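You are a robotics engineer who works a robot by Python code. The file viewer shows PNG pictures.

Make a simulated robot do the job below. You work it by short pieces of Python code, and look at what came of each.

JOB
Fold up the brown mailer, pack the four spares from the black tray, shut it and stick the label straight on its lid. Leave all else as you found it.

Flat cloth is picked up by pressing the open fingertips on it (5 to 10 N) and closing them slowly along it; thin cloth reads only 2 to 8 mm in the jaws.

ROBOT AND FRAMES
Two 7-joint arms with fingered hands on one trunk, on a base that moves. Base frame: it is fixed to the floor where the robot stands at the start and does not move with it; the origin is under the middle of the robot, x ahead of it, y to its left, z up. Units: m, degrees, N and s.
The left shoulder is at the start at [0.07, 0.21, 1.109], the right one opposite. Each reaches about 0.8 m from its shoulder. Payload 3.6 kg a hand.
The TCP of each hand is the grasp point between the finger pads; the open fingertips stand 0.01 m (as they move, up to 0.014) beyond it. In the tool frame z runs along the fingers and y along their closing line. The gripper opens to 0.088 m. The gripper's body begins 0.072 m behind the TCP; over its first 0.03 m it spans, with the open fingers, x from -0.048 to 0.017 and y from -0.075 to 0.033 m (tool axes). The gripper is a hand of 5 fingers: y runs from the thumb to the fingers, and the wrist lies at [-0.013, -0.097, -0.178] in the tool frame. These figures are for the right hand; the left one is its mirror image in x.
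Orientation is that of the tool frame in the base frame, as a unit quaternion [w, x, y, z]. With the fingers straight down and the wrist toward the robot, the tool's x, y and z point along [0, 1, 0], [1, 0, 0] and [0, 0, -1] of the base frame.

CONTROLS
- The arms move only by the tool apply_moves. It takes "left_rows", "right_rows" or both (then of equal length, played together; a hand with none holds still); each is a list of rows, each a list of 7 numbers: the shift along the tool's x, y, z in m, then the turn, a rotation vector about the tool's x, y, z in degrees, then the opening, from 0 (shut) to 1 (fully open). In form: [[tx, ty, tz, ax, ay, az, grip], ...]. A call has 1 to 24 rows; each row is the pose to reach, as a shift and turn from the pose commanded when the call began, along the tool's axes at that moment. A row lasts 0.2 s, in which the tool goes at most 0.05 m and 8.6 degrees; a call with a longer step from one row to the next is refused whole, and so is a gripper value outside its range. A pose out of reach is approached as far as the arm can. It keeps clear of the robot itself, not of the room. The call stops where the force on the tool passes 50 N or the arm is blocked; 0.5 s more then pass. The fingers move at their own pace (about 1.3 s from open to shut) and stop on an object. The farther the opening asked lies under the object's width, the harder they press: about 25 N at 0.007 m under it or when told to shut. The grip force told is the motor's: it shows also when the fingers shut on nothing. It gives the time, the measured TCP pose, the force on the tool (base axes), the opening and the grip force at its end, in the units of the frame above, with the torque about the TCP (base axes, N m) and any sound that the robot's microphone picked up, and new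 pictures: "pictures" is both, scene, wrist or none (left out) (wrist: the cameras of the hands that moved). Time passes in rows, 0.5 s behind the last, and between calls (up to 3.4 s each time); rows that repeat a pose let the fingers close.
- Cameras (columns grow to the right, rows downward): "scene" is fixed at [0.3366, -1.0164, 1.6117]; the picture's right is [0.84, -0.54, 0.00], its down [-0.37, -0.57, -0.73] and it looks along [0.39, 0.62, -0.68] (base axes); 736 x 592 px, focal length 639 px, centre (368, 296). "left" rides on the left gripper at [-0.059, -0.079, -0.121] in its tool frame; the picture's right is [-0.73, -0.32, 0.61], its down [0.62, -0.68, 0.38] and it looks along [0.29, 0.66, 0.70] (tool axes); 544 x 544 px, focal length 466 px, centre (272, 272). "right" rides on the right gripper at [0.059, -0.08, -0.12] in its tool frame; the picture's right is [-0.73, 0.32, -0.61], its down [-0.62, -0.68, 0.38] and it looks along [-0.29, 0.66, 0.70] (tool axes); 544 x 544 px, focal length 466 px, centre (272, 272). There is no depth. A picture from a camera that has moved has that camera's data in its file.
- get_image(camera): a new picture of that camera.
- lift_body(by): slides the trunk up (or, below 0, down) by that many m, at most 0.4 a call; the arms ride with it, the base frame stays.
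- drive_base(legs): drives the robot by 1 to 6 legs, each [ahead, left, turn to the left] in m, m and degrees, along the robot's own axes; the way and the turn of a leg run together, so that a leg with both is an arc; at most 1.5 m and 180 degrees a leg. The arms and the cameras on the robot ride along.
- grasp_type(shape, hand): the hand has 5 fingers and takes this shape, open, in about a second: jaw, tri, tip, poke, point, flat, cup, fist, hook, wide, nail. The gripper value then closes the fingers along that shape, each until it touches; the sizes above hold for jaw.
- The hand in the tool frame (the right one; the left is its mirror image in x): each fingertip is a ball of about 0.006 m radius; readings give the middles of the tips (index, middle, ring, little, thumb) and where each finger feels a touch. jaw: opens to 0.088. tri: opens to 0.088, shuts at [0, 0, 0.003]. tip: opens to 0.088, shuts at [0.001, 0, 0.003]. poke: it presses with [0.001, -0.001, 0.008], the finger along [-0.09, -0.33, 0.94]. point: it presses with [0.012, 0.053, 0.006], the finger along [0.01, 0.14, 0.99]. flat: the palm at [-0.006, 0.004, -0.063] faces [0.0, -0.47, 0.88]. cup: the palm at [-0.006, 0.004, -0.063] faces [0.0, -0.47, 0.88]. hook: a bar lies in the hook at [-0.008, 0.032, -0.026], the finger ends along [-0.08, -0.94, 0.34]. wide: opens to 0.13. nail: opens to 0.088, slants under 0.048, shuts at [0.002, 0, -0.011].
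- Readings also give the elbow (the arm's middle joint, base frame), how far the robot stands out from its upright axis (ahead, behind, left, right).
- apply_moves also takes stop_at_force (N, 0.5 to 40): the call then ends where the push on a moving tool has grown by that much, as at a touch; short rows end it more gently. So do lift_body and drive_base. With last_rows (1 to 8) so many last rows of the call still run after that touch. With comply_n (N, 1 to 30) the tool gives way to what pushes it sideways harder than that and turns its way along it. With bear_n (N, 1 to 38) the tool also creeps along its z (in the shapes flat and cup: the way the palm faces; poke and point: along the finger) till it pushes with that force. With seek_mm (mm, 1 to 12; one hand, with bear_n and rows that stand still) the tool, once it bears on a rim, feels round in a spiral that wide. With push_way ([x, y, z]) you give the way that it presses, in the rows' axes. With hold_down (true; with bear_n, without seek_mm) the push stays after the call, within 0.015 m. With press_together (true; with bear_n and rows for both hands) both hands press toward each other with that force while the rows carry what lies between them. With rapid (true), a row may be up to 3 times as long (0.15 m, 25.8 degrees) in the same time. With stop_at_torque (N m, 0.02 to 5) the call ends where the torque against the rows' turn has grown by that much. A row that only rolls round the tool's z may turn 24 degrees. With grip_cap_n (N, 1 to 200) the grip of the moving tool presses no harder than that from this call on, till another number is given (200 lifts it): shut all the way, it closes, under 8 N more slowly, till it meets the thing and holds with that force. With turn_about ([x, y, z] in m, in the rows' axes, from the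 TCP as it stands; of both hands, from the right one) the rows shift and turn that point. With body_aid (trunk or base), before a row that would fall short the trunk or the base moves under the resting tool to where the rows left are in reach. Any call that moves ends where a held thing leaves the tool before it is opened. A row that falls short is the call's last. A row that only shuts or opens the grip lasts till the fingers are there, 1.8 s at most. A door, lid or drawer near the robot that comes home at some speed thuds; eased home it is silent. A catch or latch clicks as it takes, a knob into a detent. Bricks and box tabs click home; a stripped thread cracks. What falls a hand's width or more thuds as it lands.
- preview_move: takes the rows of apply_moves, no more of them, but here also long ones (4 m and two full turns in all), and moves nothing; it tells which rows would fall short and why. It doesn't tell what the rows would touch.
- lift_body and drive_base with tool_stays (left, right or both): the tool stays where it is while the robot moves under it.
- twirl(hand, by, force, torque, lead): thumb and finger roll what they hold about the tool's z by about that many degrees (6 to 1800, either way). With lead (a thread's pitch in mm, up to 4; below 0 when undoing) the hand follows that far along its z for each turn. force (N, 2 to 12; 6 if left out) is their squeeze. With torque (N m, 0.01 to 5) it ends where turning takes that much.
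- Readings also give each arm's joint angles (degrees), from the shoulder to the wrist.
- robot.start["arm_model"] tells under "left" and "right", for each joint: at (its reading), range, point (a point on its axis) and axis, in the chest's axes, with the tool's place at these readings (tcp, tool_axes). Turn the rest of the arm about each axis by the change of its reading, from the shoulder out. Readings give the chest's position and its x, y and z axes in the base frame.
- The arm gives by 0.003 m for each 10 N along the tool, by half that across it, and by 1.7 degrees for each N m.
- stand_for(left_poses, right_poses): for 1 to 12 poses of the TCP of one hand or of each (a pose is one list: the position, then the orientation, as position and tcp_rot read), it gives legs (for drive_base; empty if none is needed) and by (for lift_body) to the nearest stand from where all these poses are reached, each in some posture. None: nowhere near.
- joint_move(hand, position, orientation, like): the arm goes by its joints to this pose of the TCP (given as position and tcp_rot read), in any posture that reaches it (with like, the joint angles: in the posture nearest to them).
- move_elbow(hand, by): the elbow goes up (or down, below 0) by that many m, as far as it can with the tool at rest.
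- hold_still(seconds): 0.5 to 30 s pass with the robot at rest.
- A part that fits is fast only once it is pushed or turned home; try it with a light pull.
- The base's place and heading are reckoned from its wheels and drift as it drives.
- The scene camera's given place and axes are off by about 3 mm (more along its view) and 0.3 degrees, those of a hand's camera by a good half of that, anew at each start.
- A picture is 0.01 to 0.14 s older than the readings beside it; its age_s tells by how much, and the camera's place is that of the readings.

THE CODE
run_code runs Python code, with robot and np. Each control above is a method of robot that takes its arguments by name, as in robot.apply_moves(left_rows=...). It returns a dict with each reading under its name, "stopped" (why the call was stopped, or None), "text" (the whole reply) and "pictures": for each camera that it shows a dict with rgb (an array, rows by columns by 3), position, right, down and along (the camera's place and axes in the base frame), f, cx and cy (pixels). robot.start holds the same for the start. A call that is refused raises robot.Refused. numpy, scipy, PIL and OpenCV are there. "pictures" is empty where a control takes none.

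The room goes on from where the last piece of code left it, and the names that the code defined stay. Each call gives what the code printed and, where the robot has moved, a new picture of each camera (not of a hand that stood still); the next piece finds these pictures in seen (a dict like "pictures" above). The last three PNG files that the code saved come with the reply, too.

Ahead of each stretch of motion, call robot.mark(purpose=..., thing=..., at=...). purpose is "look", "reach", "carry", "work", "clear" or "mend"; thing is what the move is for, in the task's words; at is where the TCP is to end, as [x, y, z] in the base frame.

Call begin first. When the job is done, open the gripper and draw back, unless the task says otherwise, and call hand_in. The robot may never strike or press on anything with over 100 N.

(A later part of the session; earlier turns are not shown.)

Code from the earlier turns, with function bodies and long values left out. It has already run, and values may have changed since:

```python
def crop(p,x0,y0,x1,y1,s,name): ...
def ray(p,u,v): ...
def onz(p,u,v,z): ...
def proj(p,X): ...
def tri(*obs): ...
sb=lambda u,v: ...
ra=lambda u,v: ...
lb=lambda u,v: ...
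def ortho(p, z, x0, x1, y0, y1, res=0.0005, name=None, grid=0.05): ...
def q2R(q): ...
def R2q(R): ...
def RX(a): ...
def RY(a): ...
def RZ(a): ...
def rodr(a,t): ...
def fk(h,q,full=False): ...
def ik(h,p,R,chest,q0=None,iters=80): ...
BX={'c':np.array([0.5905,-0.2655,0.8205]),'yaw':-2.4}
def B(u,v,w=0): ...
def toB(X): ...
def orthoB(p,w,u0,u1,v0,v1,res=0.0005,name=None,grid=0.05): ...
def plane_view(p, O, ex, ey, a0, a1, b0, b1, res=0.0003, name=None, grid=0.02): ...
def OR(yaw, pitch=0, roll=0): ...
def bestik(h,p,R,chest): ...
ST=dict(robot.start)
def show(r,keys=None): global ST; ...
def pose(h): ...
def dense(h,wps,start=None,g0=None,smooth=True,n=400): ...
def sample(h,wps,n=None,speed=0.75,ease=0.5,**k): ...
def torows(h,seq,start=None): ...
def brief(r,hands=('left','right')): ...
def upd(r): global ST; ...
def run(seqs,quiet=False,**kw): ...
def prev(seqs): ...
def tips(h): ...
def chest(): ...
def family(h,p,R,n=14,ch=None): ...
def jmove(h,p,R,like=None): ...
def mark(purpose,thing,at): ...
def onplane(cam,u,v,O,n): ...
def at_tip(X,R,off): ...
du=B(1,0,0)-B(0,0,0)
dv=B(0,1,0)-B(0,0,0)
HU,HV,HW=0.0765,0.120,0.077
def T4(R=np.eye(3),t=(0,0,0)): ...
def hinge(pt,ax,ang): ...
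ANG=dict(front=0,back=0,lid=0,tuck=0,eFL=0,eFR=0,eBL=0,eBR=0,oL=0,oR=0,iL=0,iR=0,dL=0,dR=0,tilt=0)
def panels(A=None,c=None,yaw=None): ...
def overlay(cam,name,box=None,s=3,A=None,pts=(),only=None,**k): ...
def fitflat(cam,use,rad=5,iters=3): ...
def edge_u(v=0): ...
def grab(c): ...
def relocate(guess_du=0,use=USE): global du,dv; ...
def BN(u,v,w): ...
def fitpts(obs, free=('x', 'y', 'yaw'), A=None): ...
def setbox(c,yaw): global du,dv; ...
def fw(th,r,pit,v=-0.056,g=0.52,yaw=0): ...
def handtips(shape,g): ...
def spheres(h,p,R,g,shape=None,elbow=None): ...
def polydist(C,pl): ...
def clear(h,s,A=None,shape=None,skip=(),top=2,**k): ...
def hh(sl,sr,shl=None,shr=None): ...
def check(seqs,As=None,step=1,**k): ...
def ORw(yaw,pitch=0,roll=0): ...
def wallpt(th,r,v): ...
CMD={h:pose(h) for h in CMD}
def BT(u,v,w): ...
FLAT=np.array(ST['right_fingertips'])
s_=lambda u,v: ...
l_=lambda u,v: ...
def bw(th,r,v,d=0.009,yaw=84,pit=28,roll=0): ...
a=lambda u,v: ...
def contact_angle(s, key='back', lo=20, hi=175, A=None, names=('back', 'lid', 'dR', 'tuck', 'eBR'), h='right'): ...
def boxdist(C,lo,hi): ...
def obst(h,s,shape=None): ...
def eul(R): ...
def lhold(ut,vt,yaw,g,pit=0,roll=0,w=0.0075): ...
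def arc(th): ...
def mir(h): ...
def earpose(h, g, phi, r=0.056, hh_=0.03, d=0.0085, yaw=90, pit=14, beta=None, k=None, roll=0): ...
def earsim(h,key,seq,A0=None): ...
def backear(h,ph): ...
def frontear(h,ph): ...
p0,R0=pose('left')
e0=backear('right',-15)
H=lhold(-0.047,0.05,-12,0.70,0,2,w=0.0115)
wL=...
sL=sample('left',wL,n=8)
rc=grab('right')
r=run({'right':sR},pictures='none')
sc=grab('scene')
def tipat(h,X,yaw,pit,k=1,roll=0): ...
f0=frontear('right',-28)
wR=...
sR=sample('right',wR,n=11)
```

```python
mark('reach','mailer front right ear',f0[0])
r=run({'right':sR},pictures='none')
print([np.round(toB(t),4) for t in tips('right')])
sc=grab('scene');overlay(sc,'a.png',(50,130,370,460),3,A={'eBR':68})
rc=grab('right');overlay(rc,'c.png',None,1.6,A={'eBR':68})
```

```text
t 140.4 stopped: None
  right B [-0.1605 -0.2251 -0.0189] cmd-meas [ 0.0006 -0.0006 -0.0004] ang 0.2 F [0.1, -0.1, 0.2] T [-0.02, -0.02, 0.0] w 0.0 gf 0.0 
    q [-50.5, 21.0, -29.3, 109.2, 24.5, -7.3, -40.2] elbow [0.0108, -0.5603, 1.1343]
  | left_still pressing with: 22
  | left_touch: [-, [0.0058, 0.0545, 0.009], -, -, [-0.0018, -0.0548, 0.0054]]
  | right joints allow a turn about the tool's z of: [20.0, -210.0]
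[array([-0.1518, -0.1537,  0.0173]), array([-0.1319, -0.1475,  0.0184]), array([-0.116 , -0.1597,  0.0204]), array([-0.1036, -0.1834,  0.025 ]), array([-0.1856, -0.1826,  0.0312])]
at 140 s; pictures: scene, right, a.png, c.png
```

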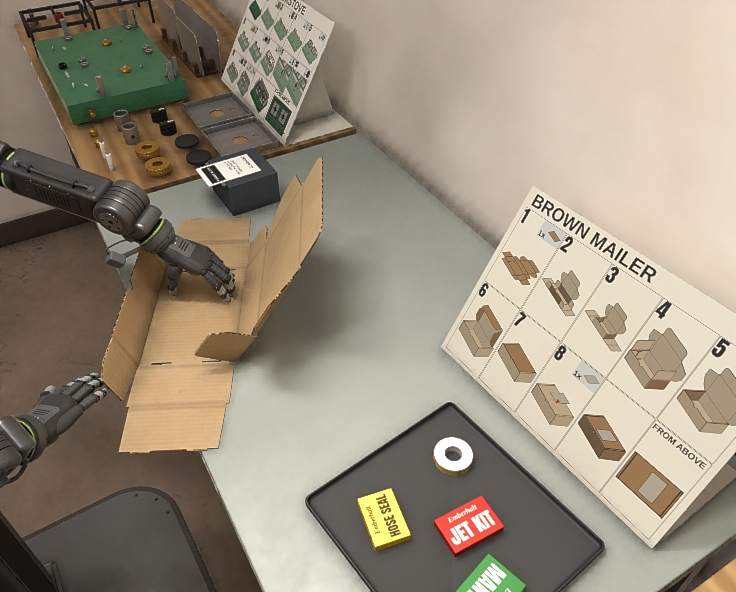

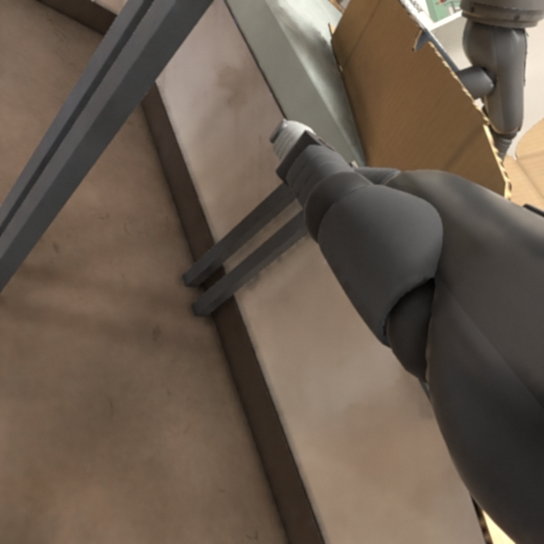

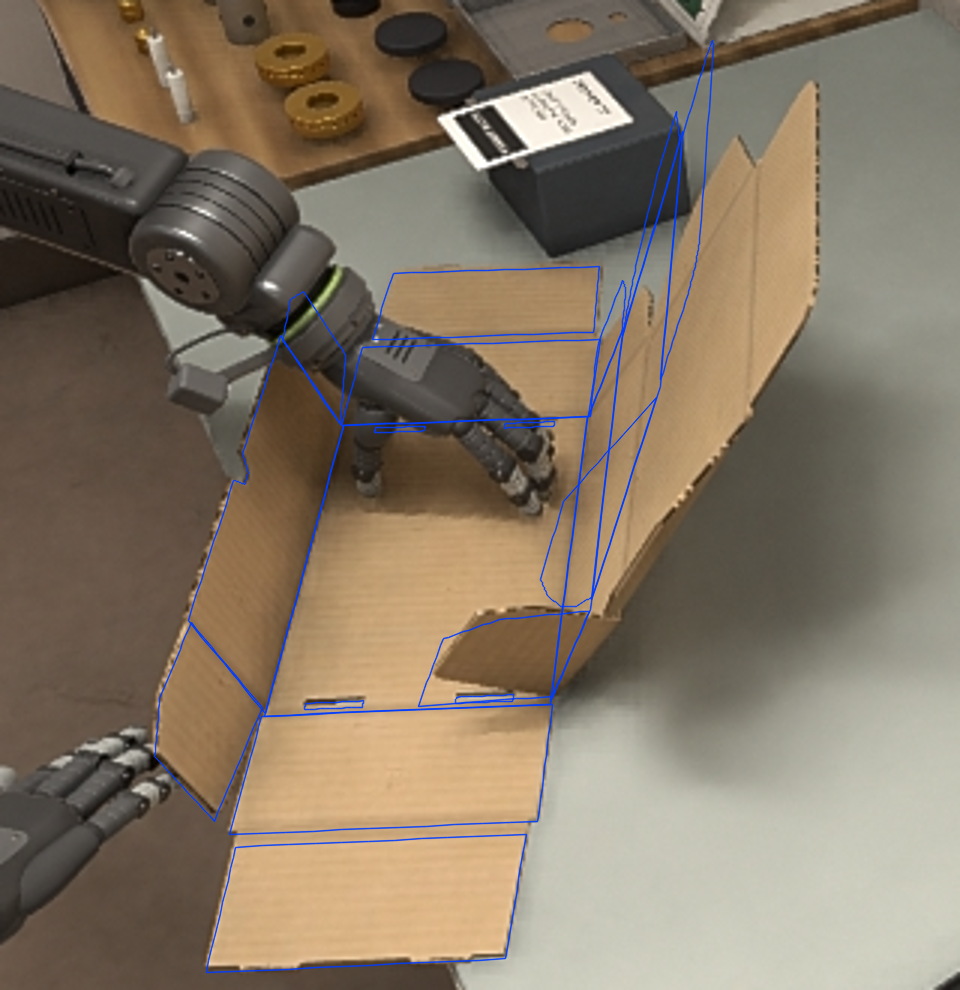

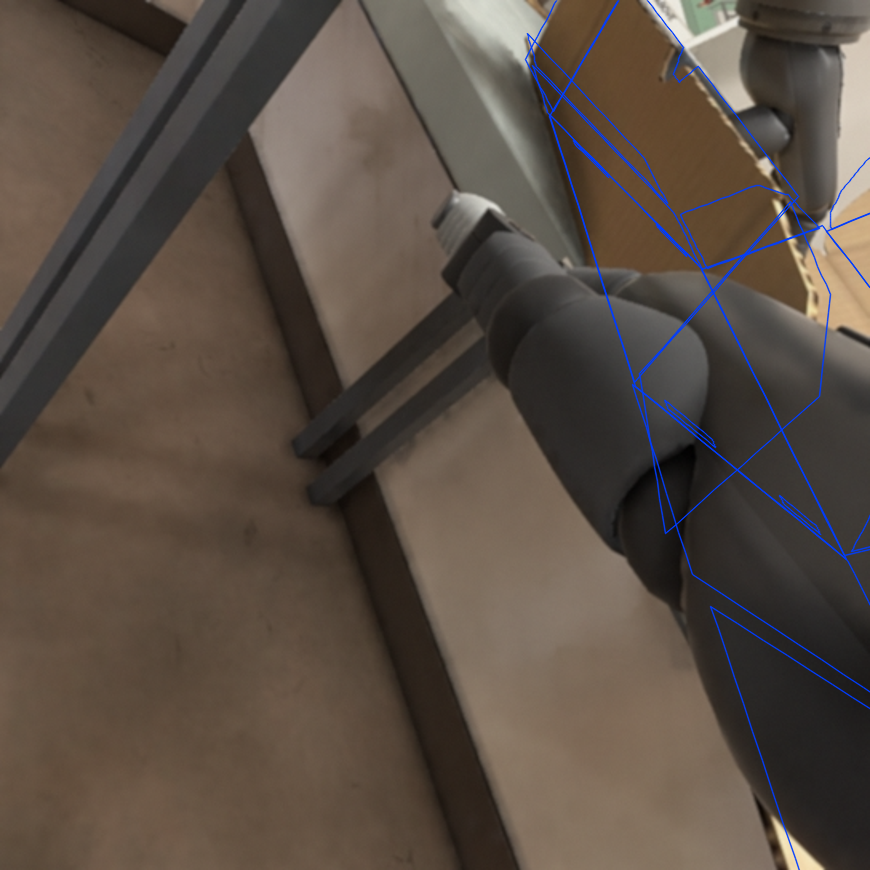

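```python
def cp(x,y,box,s): return (box[0]+x/s,box[1]+y/s)
bx=(50,130)
obs=[(sc,'eBR',1,*cp(433,675,bx,3)),(sc,'eBR',2,*cp(479,610,bx,3)),(sc,'back',1,*cp(617,620,bx,3)),(sc,'lid',1,*cp(750,410,bx,3)),(sc,'dL',5,*cp(740,136,bx,3)),(sc,'lid',2,*cp(755,165,bx,3))]
A,_,_=fitpts(obs,('back','lid','eBR'),{'eBR':70})
overlay(sc,'a.png',(50,130,370,460),3,A=A)
crop(sc,170,290,290,380,8,'b.png')
```

```text
{'back': np.float64(53.1883), 'lid': np.float64(6.9809), 'eBR': np.float64(75.5055)} res [-1.9 -0.5 -0.7  0.8  1.8  0.  -0.6  2.  -0.7 -0.1  0.9 -1.4]
at 140 s; pictures: a.png, b.png
```

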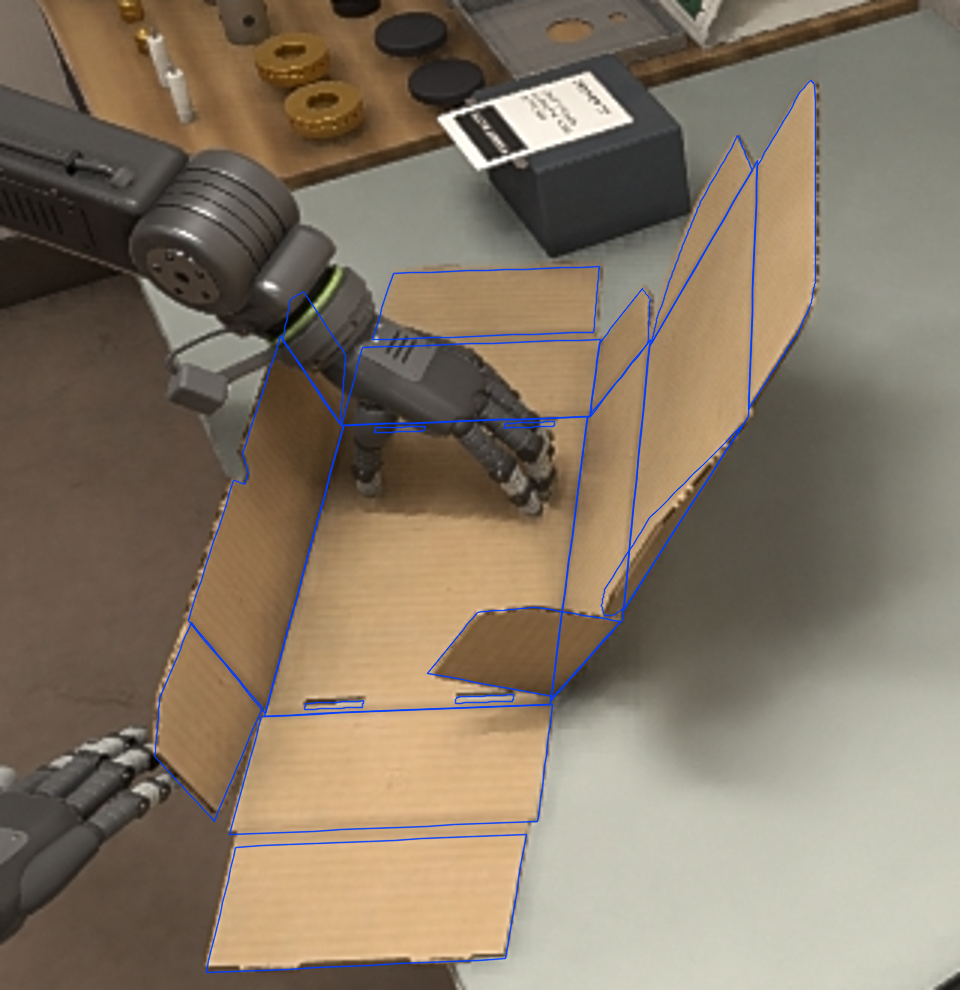

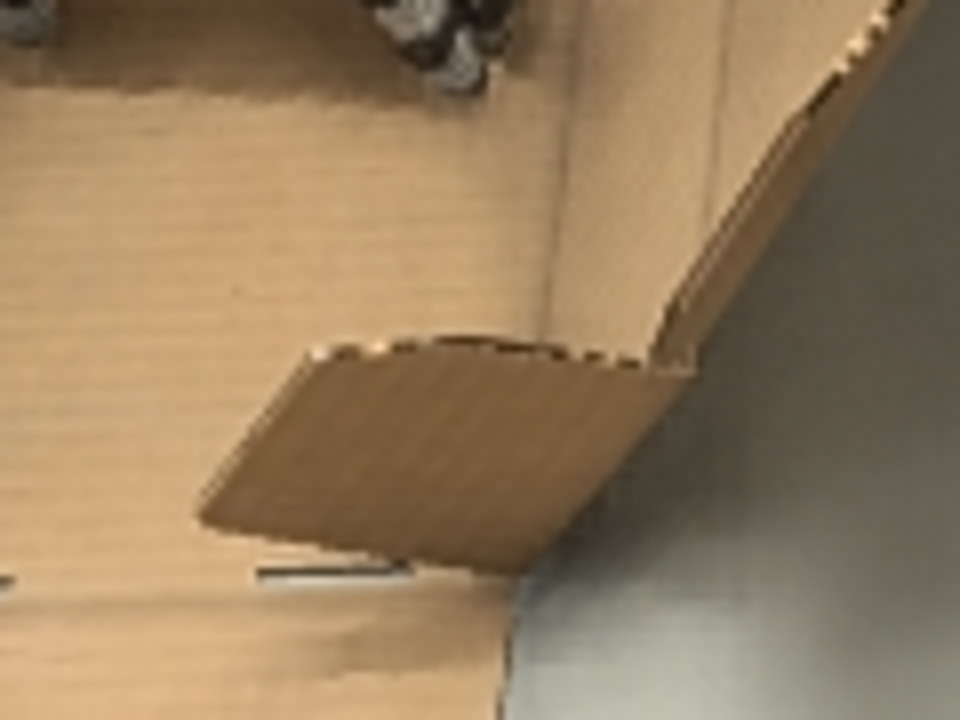

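```python
ANG.update(back=53.2,lid=7,eBR=75,dR=24)
def frontear(h,ph,beta=None): return earpose(h,-1,ph,beta=beta,hh_=np.interp(ph,[0,60,100,150],[0.03,0.03,0.022,0.011]),yaw=np.interp(ph,[0,90,120,150],[76,84,88,94]),r=np.interp(ph,[0,90,130,150],[0.052,0.049,0.051,0.057]),k=np.interp(ph,[55,100,135],[2,1,0]))
wR=[frontear('right',p) for p in (-5,15,35,55,75,95,115,132,147)]
sR=sample('right',wR,n=10,ease=0.3)
earsim('right','eFR',sR)
```

```text
(np.float64(2.0), 'f3', 0.074) [(18, 'table', 'f1'), (23, 'oR', 'f3')] [-48.  26. -31. 111.   9.  -8. -20.] 18 0.0
(np.float64(14.0), 'f3', 0.078) [(22, 'oR', 'f2'), (23, 'table', 'f1')] [-45.  31. -33. 112.  -4.  -9.  -2.] 21 0.0
(np.float64(26.0), 'f3', 0.079) [(25, 'oR', 'f2'), (27, 'table', 'f1')] [-39.  38. -39. 114. -18. -11.  18.] 27 0.0
(np.float64(48.0), 'f2', 0.05) [(25, 'front', 'f1'), (29, 'oR', 'f1')] [-28.  45. -50. 115. -30. -15.  39.] 29 0.0
(np.float64(72.0), 'f1', 0.036) [(20, 'front', 'f0'), (31, 'oR', 'f1')] [-17.  49. -59. 114. -32. -18.  47.] 30 0.0
(np.float64(92.0), 'f1', 0.045) [(22, 'front', 'f0'), (28, 'eBR', 'f3')] [-10.  50. -63. 113. -25. -17.  44.] 31 0.0
(np.float64(108.0), 'f1', 0.054) [(12, 'eBR', 'f3'), (26, 'base', 'f1')] [ -4.  49. -66. 111. -15. -16.  37.] 33 0.0
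(np.float64(122.0), 'f0', 0.044) [(5, 'eBR', 'f3'), (21, 'front', 'th')] [  1.  47. -68. 108.  -5. -15.  27.] 36 0.0
(np.float64(136.0), 'f0', 0.052) [(1, 'eBR', 'f3'), (16, 'front', 'th')] [  4.  45. -70. 105.   6. -14.  17.] 39 0.0
(np.float64(148.0), 'f0', 0.057) [(2, 'eBR', 'f3'), (12, 'front', 'th')] [  7.  43. -71. 103.  16. -14.   7.] 41 0.0
at 140 s; pictures: none, as the robot has not moved
```

```python
def frontear(h,ph,beta=None): return earpose(h,-1,ph,beta=beta,hh_=np.interp(ph,[0,60,100,150],[0.03,0.03,0.022,0.013]),yaw=np.interp(ph,[0,90,120,150],[76,84,86,91]),r=np.interp(ph,[0,90,130,150],[0.052,0.049,0.051,0.057]),k=np.interp(ph,[55,100,135],[2,1,0]),roll=np.interp(ph,[90,130],[0,ROLLS])*(1 if h=='right' else -1))
for ROLLS in (6,-6):
    s=frontear('right',140);print(ROLLS,clear('right',s,skip=('eFR',),top=4),[round(toB(s[0]+s[1]@t)[2],3) for t in FLAT])
ROLLS=max((6,-6),key=lambda x:(globals().__setitem__('ROLLS',x),clear('right',frontear('right',140),skip=('eFR','base','oR','front'),top=1)[0][0])[1]);print(ROLLS)
wR=[frontear('right',p) for p in (-5,15,35,55,75,95,115,132,147)]
sR=sample('right',wR,n=10,ease=0.3)
mark('work','mailer front right ear',wR[-1][0])
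r=run({'right':sR},pictures='none')
sc=grab('scene');overlay(sc,'a.png',(50,200,310,460),3.5,A={'eFR':145})
rc=grab('right');overlay(rc,'c.png',None,1.6,A={'eFR':145})
```

```text
6 [(1, 'eBR', 'f3'), (14, 'base', 'f2'), (15, 'front', 'th'), (17, 'table', 'f2')] [np.float64(0.026), np.float64(0.023), np.float64(0.022), np.float64(0.024), np.float64(0.038)]
-6 [(7, 'eBR', 'f3'), (10, 'front', 'th'), (18, 'base', 'f0'), (21, 'table', 'f0')] [np.float64(0.026), np.float64(0.027), np.float64(0.029), np.float64(0.035), np.float64(0.033)]
-6
t 143.0 stopped: None
  right B [-0.0313 -0.1492 -0.0135] cmd-meas [ 0.0003  0.0008 -0.0014] ang 0.4 F [-0.4, -1.5, 0.6] T [0.02, -0.03, -0.01] w 0.0 gf 0.1 
    q [-22.6, 26.0, -34.8, 106.6, 34.0, -25.3, -41.8] elbow [0.1329, -0.581, 1.0685]
  | left_still pressing with: 22
  | left_touch: [[-0.0057, 0.048, 0.0078], [0.0066, 0.0538, 0.0079], -, -, [0.0002, -0.0533, 0.0059]]
  | right_touch: [[0.0133, 0.0857, -0.0189], -, -, -, -]
  | right joints allow a turn about the tool's z of: [40.0, -220.0]
at 144 s; pictures: scene, right, left, a.png, c.png
```

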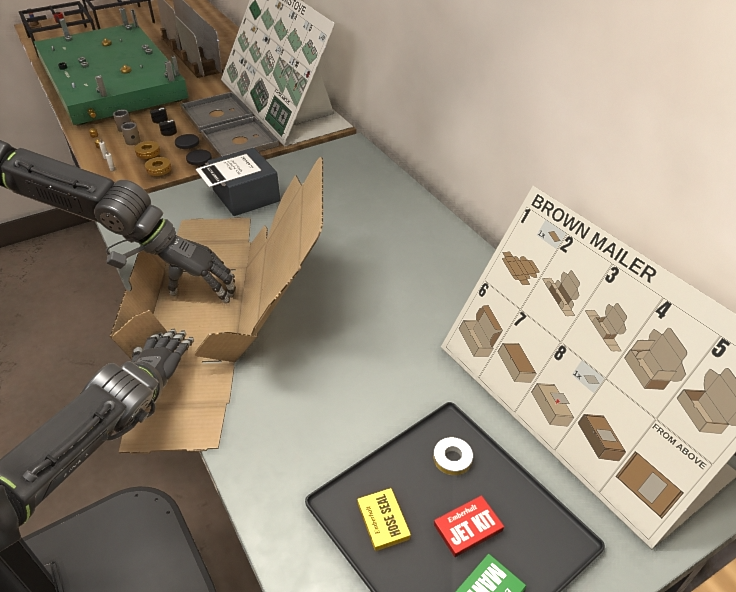

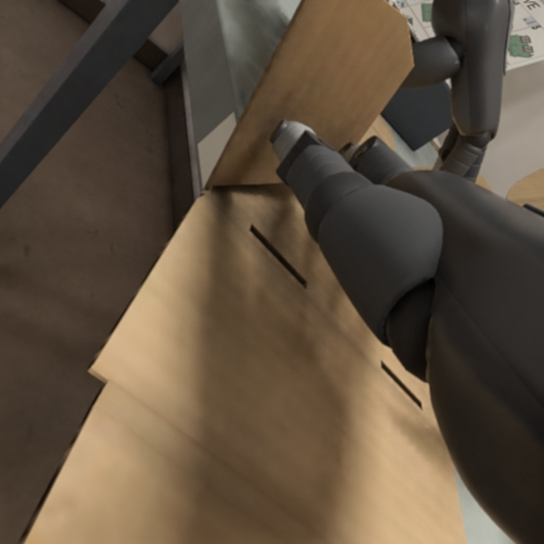

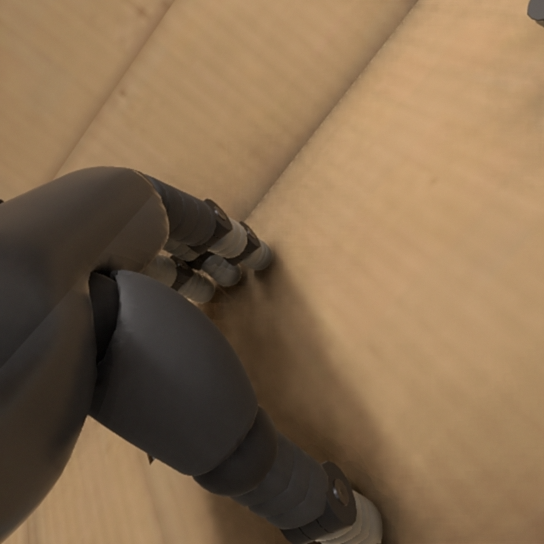

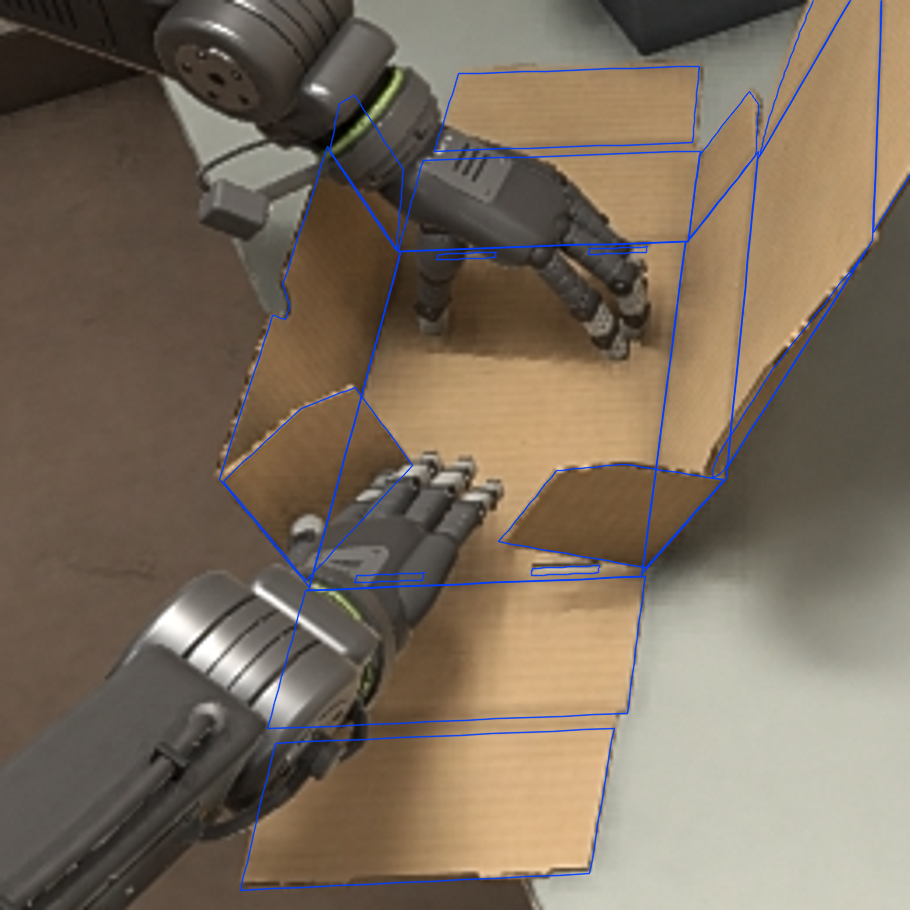

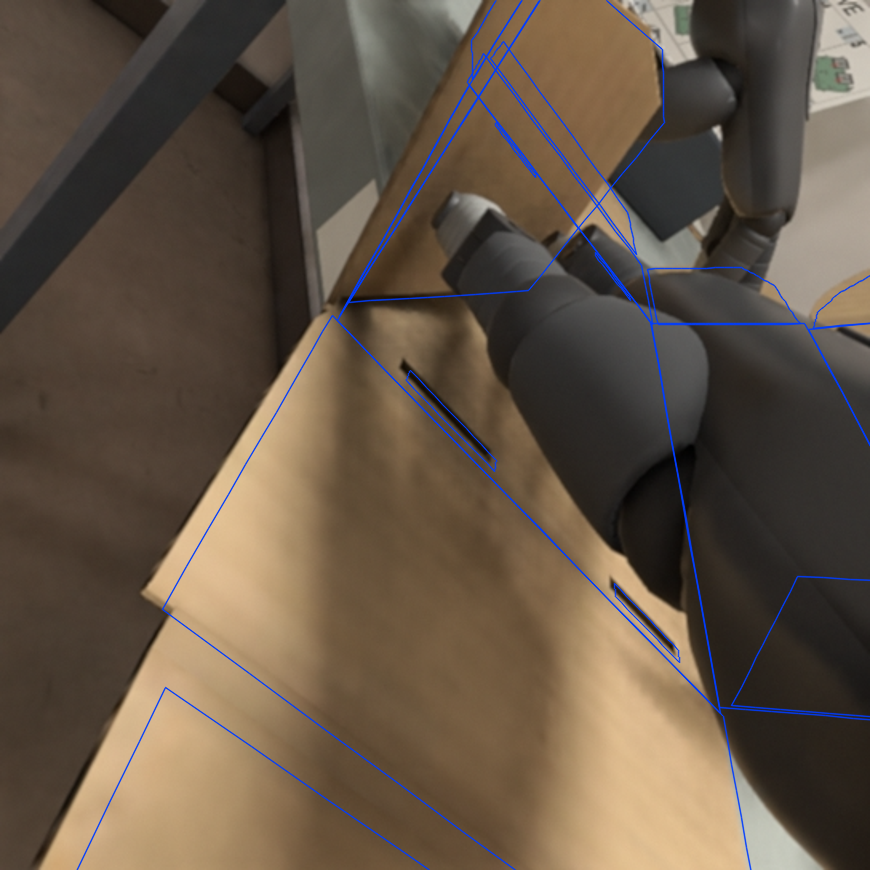

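```python
setbox(BX['c']-du*0.001,BX['yaw']-0.55)
ANG.update(eFR=74)
def ringat(h,X,pit=28,yaw=90): return tipat(h,X,yaw,pit,k=2)
wA=[frontear('right',125),frontear('right',95),tipat('right',(-0.02,-0.158,0.05),86,18),tipat('right',(-0.002,-0.162,0.098),88,26),ringat('right',(0.04,-0.135,0.108)),ringat('right',(0.056,-0.119,0.102))]
sA=sample('right',wA,n=9)
wB=[ringat('right',(0.052,-0.119,0.0945)),ringat('right',(0.036,-0.119,0.0895)),ringat('right',(0.018,-0.119,0.0815))]
sB=sample('right',wB,n=4,start=wA[-1][:2])
check({'right':sA},top=3)
for s in sB:
    C,rr,nm=spheres('right',*s)
    for a in np.arange(50,95,1.):
        d=polydist(C,panels({'back':a})['eBR'])-rr
        if d.min()>0: break
    print(a,nm[d.argmin()],clear('right',s,{'back':a},top=4))
prev({'right':sA+sB})
```

```text
0 ('r', [(-7, 'eFR', 'f0'), (6, 'eBR', 'f3'), (12, 'front', 'th')]) hh (110, 'f0', 'f1')
1 ('r', [(-6, 'eFR', 'f2'), (11, 'eBR', 'f3'), (22, 'front', 'th')]) hh (123, 'cam', 'f0')
2 ('r', [(-4, 'eFR', 'f2'), (23, 'eBR', 'f3'), (26, 'front', 'f0')]) hh (133, 'cam', 'f0')
3 ('r', [(10, 'eFR', 'f1'), (29, 'eBR', 'f2'), (39, 'oR', 'f1')]) hh (157, 'cam', 'f0')
4 ('r', [(20, 'eFR', 'f1'), (39, 'eBR', 'f2'), (65, 'oR', 'f0')]) hh (158, 'cam', 'f0')
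5 ('r', [(32, 'eFR', 'f0'), (40, 'eBR', 'f2'), (88, 'dR', 'f3')]) hh (154, 'cam', 'f0')
6 ('r', [(23, 'eBR', 'f2'), (30, 'eFR', 'f0'), (68, 'dR', 'f3')]) hh (142, 'cam', 'f0')
7 ('r', [(13, 'eBR', 'f2'), (38, 'eFR', 'f0'), (53, 'dR', 'f3')]) hh (136, 'cam', 'f0')
8 ('r', [(7, 'eBR', 'f2'), (32, 'eFR', 'th'), (41, 'dR', 'f3')]) hh (128, 'f0', 'f1')
50.0 f3 [(0, 'eBR', 'f3'), (25, 'eFR', 'th'), (49, 'dR', 'f3'), (61, 'back', 'f3')]
60.0 f3 [(0, 'eBR', 'f3'), (19, 'eFR', 'th'), (46, 'dR', 'f3'), (58, 'back', 'f3')]
50.0 f3 [(1, 'eBR', 'f3'), (11, 'eFR', 'f0'), (69, 'front', 'th'), (71, 'iR', 'th')]
50.0 f3 [(3, 'eFR', 'f0'), (4, 'eBR', 'f3'), (61, 'front', 'th'), (67, 'iR', 'th')]
every row is in reach
right fingertips at the last pose, as now bent (base frame): [[0.435, -0.276, 0.906], [0.457, -0.276, 0.903], [0.469, -0.292, 0.903], [0.474, -0.32, 0.903], [0.395, -0.296, 0.904]]
at 144 s; pictures: scene
```

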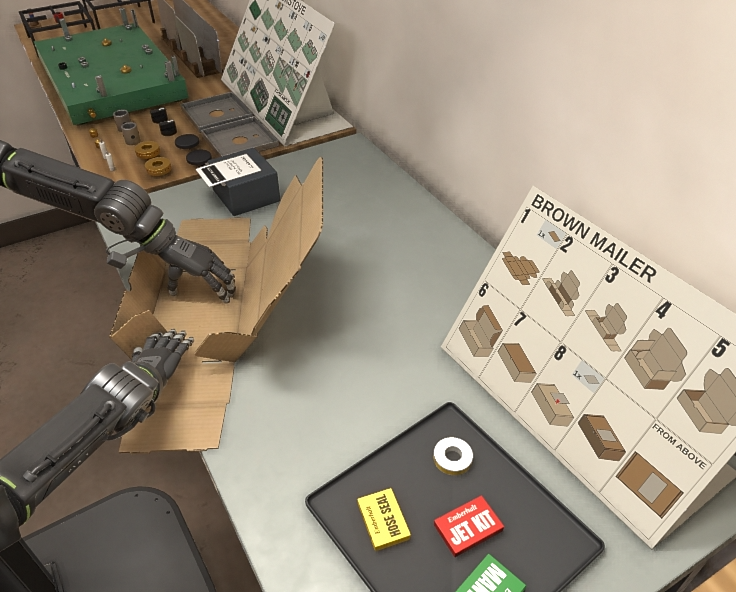

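```python
wA=wA[:4]+[ringat('right',(0.045,-0.135,0.108)),ringat('right',(0.068,-0.116,0.102))]
sA=sample('right',wA,n=9)
mark('reach','mailer back right ear (top edge)',wA[-1][0])
r=run({'right':sA},pictures='none')
print([np.round(toB(t),4) for t in tips('right')])
sc=grab('scene');overlay(sc,'a.png',(50,200,310,460),3.5)
rc=grab('right');overlay(rc,'c.png',None,1.6)
```

```text
t 146.8 stopped: None
  right B [ 0.0409 -0.1802  0.0467] cmd-meas [ 0.0006  0.0006 -0.001 ] ang 0.3 F [0.0, -0.3, 0.7] T [0.02, 0.03, 0.01] w 0.0807 gf 0.1 
    q [13.3, 57.7, -75.4, 107.9, 52.7, 8.3, -20.3] elbow [0.2707, -0.7041, 1.1573]
  | left_still pressing with: 22
  | left_touch: [[-0.0049, 0.0473, 0.0073], [0.0068, 0.0538, 0.007], -, -, [-0.0011, -0.0558, 0.0045]]
  | right joints allow a turn about the tool's z of: [60.0, -230.0]
[array([ 0.0302, -0.1185,  0.1035]), array([ 0.0498, -0.109 ,  0.1024]), array([ 0.0689, -0.1168,  0.103 ]), array([ 0.086 , -0.1377,  0.1022]), array([ 0.0063, -0.158 ,  0.1037])]
at 147 s; pictures: scene, right, left, a.png, c.png
```

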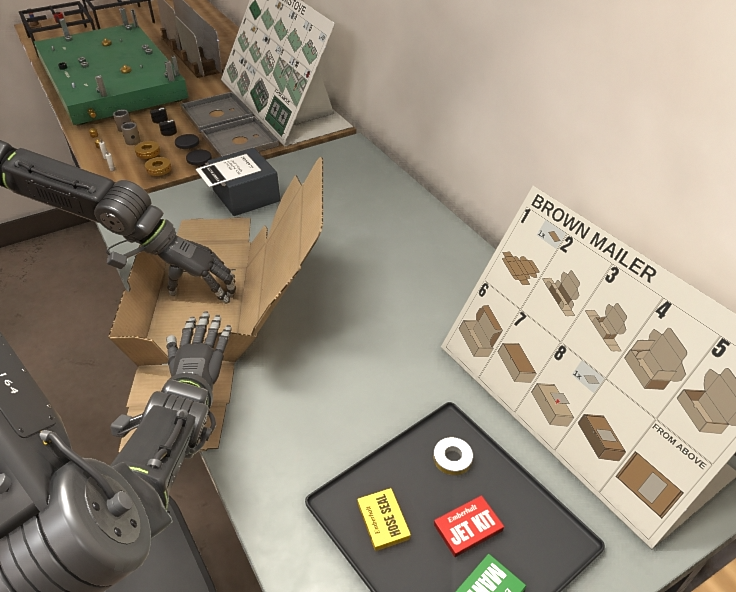

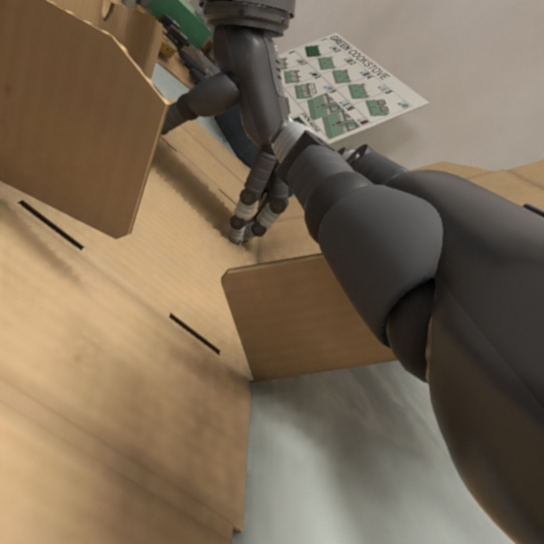

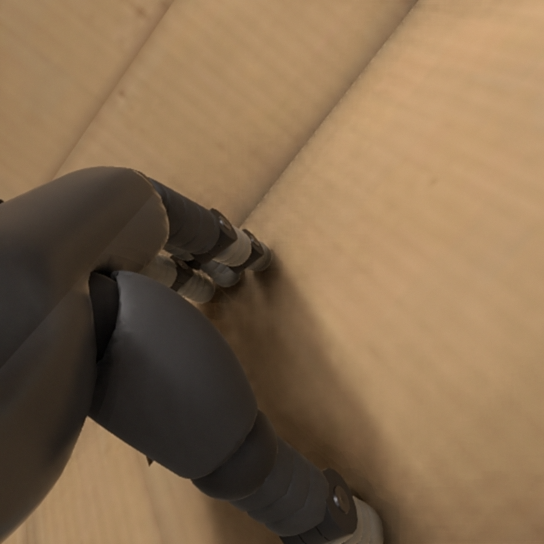

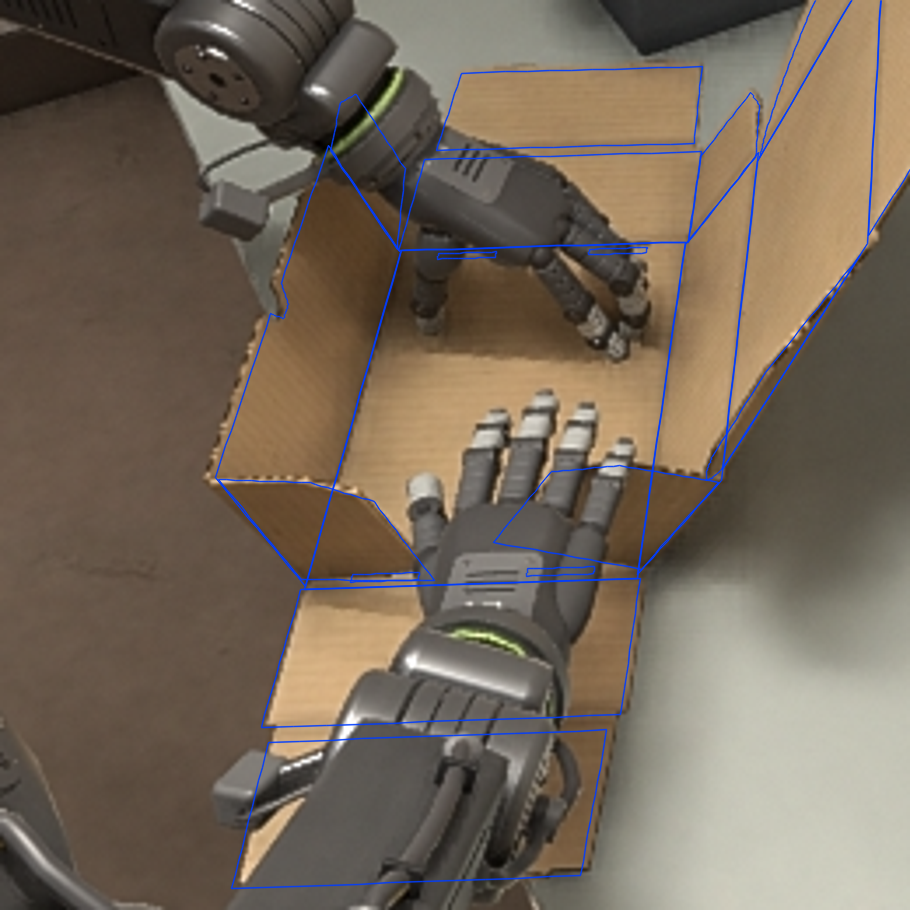

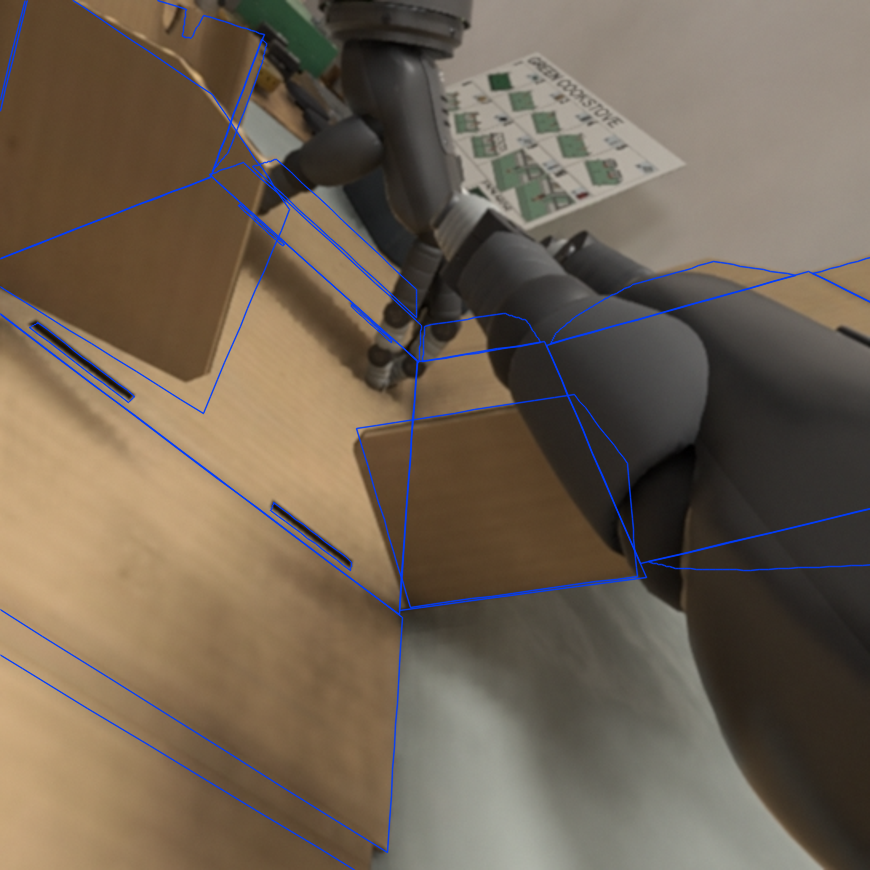

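```python
ANG.update(front=71,eFR=76)
wB=[ringat('right',(0.065,-0.116,0.0935)),ringat('right',(0.051,-0.116,0.0885)),ringat('right',(0.034,-0.116,0.0835))]
sB=sample('right',wB,n=4)
mark('work','mailer back wall',wB[-1][0])
r=run({'right':sB},pictures='none')
print([np.round(toB(t),4) for t in tips('right')])
sc=grab('scene');overlay(sc,'a.png',(50,120,370,460),3,A={'back':76})
rc=grab('right');overlay(rc,'c.png',None,1.6,A={'back':76})
```

```text
t 148.2 stopped: None
  right B [ 0.0068 -0.1801  0.0281] cmd-meas [ 0.0006  0.0005 -0.0009] ang 0.3 F [0.0, 0.6, 0.8] T [0.01, 0.01, -0.03] w 0.0807 gf 0.0 
    q [4.1, 53.8, -69.8, 106.7, 52.3, 7.8, -26.4] elbow [0.2422, -0.6944, 1.1356]
  | left_still pressing with: 22
  | left_touch: [[-0.0053, 0.048, 0.0072], [0.0073, 0.054, 0.0072], -, -, [-0.0013, -0.0561, 0.0044]]
  | right_touch: [-, -, -, [-0.0459, 0.0686, -0.0305], -]
  | right joints allow a turn about the tool's z of: [60.0, -220.0]
[array([-0.0038, -0.1187,  0.0852]), array([ 0.0158, -0.1092,  0.0841]), array([ 0.0349, -0.117 ,  0.0848]), array([ 0.0521, -0.1381,  0.0868]), array([-0.0279, -0.158 ,  0.0852])]
at 148 s; pictures: scene, right, a.png, c.png
```

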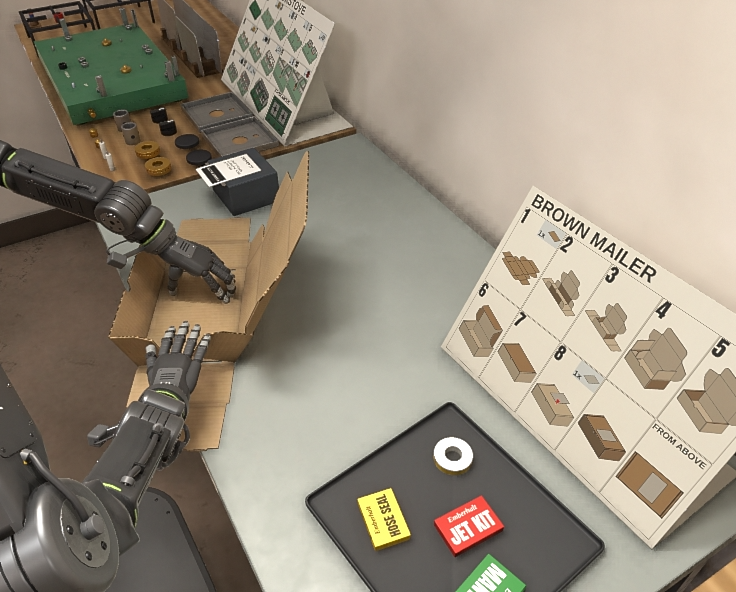

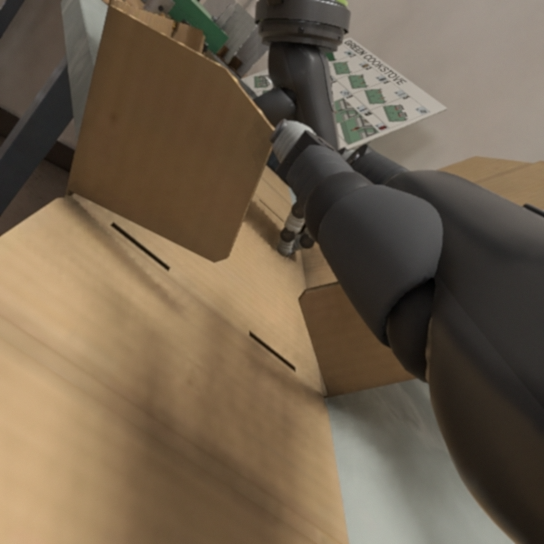

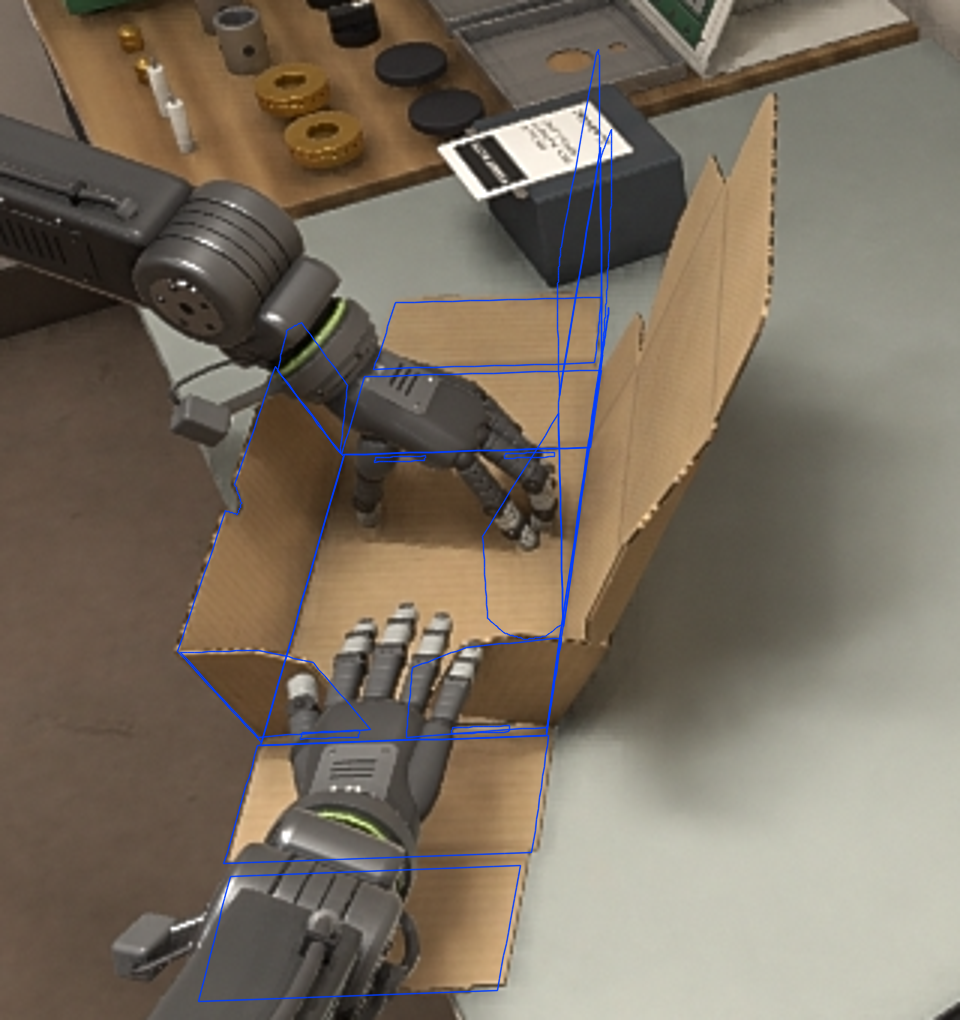

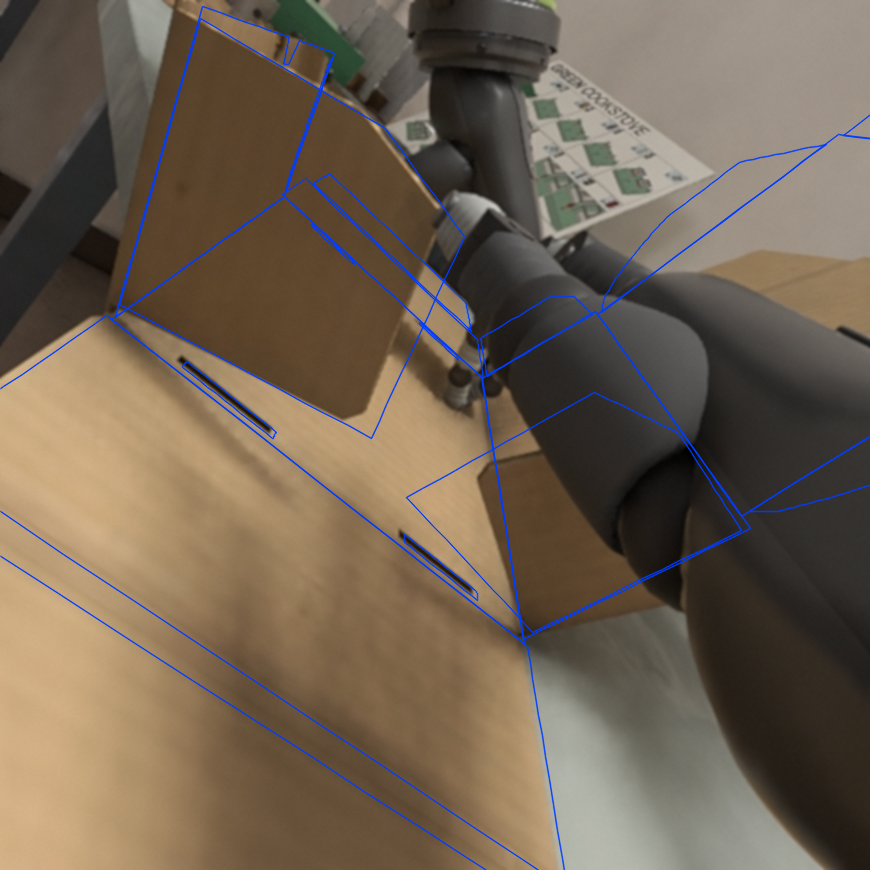

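```python
ANG.update(back=58.5,eBR=78)
def wallpush(h,th,r=0.055,v=0.104,d=0.0085,yaw=98,pit=16):
    s=-1 if h=='right' else 1;t=np.radians(th)
    return tipat(h,(HU+r*np.cos(t)+d*np.sin(t),s*v,r*np.sin(t)-d*np.cos(t)),yaw,pit,k=0)
wA=[tipat('right',(0.03,-0.15,0.088),91,26),tipat('right',(0.10,-0.158,0.06),95,20),tipat('right',(0.145,-0.135,0.04),98,16),wallpush('right',46)]
sA=sample('right',wA,n=7)
check({'right':sA},top=3)
wB=[wallpush('right',t) for t in (60,75,90)]
sB=sample('right',wB,n=4,start=wA[-1][:2])
for s in sB:
    ca=contact_angle(s,hi=100,names=('back','lid','dR'));print(ca,clear('right',s,{'back':ca[0] if ca else 58},top=4))
prev({'right':sA+sB})
```

```text
0 ('r', [(1, 'eBR', 'f2'), (24, 'eFR', 'f0'), (51, 'dR', 'f3')]) hh (144, 'cam', 'f0')
1 ('r', [(16, 'eBR', 'f1'), (44, 'eFR', 'f0'), (48, 'dR', 'f3')]) hh (167, 'f0', 'f1')
2 ('r', [(28, 'eBR', 'f1'), (35, 'dR', 'f2'), (52, 'back', 'f2')]) hh (178, 'f0', 'f1')
3 ('r', [(27, 'dR', 'f1'), (29, 'eBR', 'f1'), (31, 'back', 'f1')]) hh (179, 'f0', 'f1')
4 ('r', [(28, 'back', 'f0'), (29, 'eBR', 'f0'), (33, 'dR', 'f0')]) hh (176, 'f0', 'f1')
5 ('r', [(22, 'back', 'f0'), (23, 'eBR', 'f0'), (30, 'lid', 'f0')]) hh (163, 'f0', 'f1')
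6 ('r', [(11, 'back', 'f0'), (12, 'eBR', 'f0'), (20, 'lid', 'f0')]) hh (135, 'f0', 'f1')
(np.float64(57.0), 'back', 'f0') [(2, 'back', 'f0'), (2, 'eBR', 'f0'), (12, 'lid', 'f0'), (14, 'dR', 'f0')]
(np.float64(69.0), 'back', 'f0') [(2, 'back', 'f0'), (2, 'eBR', 'f0'), (12, 'lid', 'f0'), (14, 'dR', 'f0')]
(np.float64(82.0), 'back', 'f0') [(2, 'back', 'f0'), (3, 'eBR', 'f0'), (13, 'lid', 'f0'), (15, 'dR', 'f0')]
(np.float64(91.0), 'back', 'f0') [(2, 'back', 'f0'), (4, 'eBR', 'f0'), (13, 'lid', 'f0'), (16, 'dR', 'f0')]
every row is in reach
right fingertips at the last pose, as now bent (base frame): [[0.534, -0.312, 0.878], [0.555, -0.311, 0.875], [0.569, -0.325, 0.877], [0.578, -0.351, 0.882], [0.497, -0.338, 0.886]]
at 148 s; pictures: scene
```

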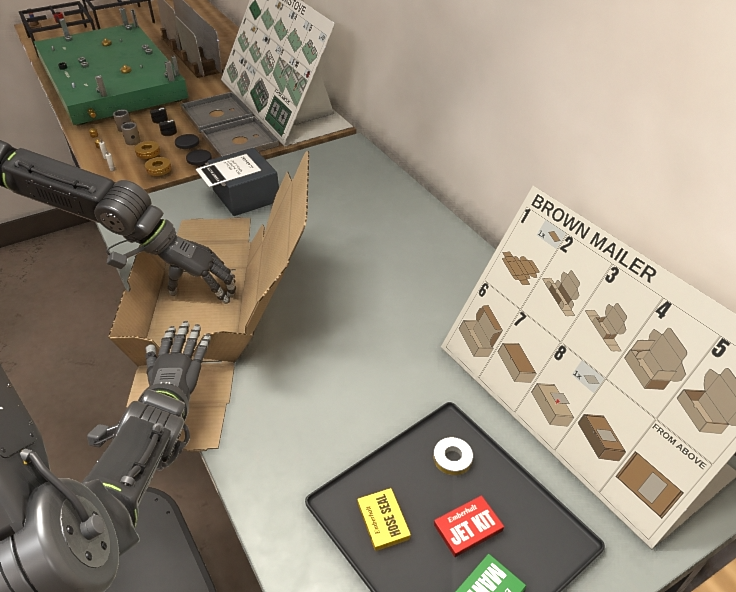

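```python
def wtips(h,g): return handtips('wide',g)[0]*mir(h)
def sidepose(h,x,w,pit,g=1.0,u=-0.012,yaw=90,k=1):
    # x: inward of the outer crease; fingertip k at (x,w); u = TCP line
    s=-1 if h=='right' else 1;R=OR(-s*yaw,pit);off=wtips(h,g)[k].copy();off[0]=0
    return (at_tip(B(u,s*(HV-x),w),R,off),R,g)
def sidepinch(h,fx,fw_,tx,tw,u=-0.012):
    d=np.hypot(fx-tx,fw_-tw);g=float(np.clip((d-0.012)/0.13,0,1))
    return sidepose(h,fx,fw_,np.degrees(np.arctan2(fw_-tw,fx-tx)),g,u)
q=ST['right_joint angles']
tests=[sidepose('right',-0.175,-0.018,38,u=-0.022),sidepose('right',-0.138,-0.016,38,u=-0.022),sidepose('right',-0.125,0.05,42,u=-0.018),sidepose('right',-0.07,0.115,46),sidepose('right',0.0,0.142,48),sidepinch('right',0.063,0.098,-0.009,0.035),sidepinch('right',0.053,0.062,-0.009,0.037),sidepinch('right',0.014,0.033,-0.009,0.033)]
for s in tests:
    q,e,m=ik('right',s[0],s[1],chest(),q);print(np.round(q),round(m),round(e,4),s[2],toB(s[0]),np.round(fk('right',q,True)[2][3]+chest(),3))
prev({'right':tests})
```

```text
[-13.  47. -60.  65.   9.  57.   7.] 24 0.0 1.0 [-0.022  -0.3448 -0.0696] [ 0.178 -0.671  1.115]
[-12.  46. -60.  69.   8.  51.   7.] 30 0.0 1.0 [-0.022  -0.3078 -0.0676] [ 0.182 -0.665  1.109]
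[-12.  55. -63.  86.  17.  47.   2.] 34 0.0 1.0 [-0.018  -0.2911 -0.0049] [ 0.188 -0.699  1.144]
[ -9.  58. -63. 101.  22.  38.  -2.] 43 0.0 1.0 [-0.012  -0.2321  0.057 ] [ 0.201 -0.709  1.156]
[ -5.  51. -62. 106.  22.  27.  -1.] 38 0.0 1.0 [-0.012  -0.1601  0.0825] [ 0.212 -0.686  1.127]
[  0.  41. -61. 105.  20.  10.   1.] 39 0.0 0.643625479343168 [-0.012  -0.0948  0.0686] [ 0.231 -0.646  1.092]
[  2.  40. -60. 112.  19. -19.   3.] 32 0.0 0.4219275357956391 [-0.012  -0.0995  0.0532] [ 0.24  -0.64   1.088]
[ 12.  37. -67. 115.  20. -48.  10.] 29 0.0 0.0846153846153846 [-0.012  -0.1175  0.037 ] [ 0.283 -0.625  1.086]
every row is in reach
right fingertips at the last pose, as now bent (base frame): [[0.475, -0.2, 0.88], [0.495, -0.203, 0.875], [0.508, -0.218, 0.879], [0.515, -0.243, 0.89], [0.437, -0.217, 0.899]]
at 148 s; pictures: scene
```

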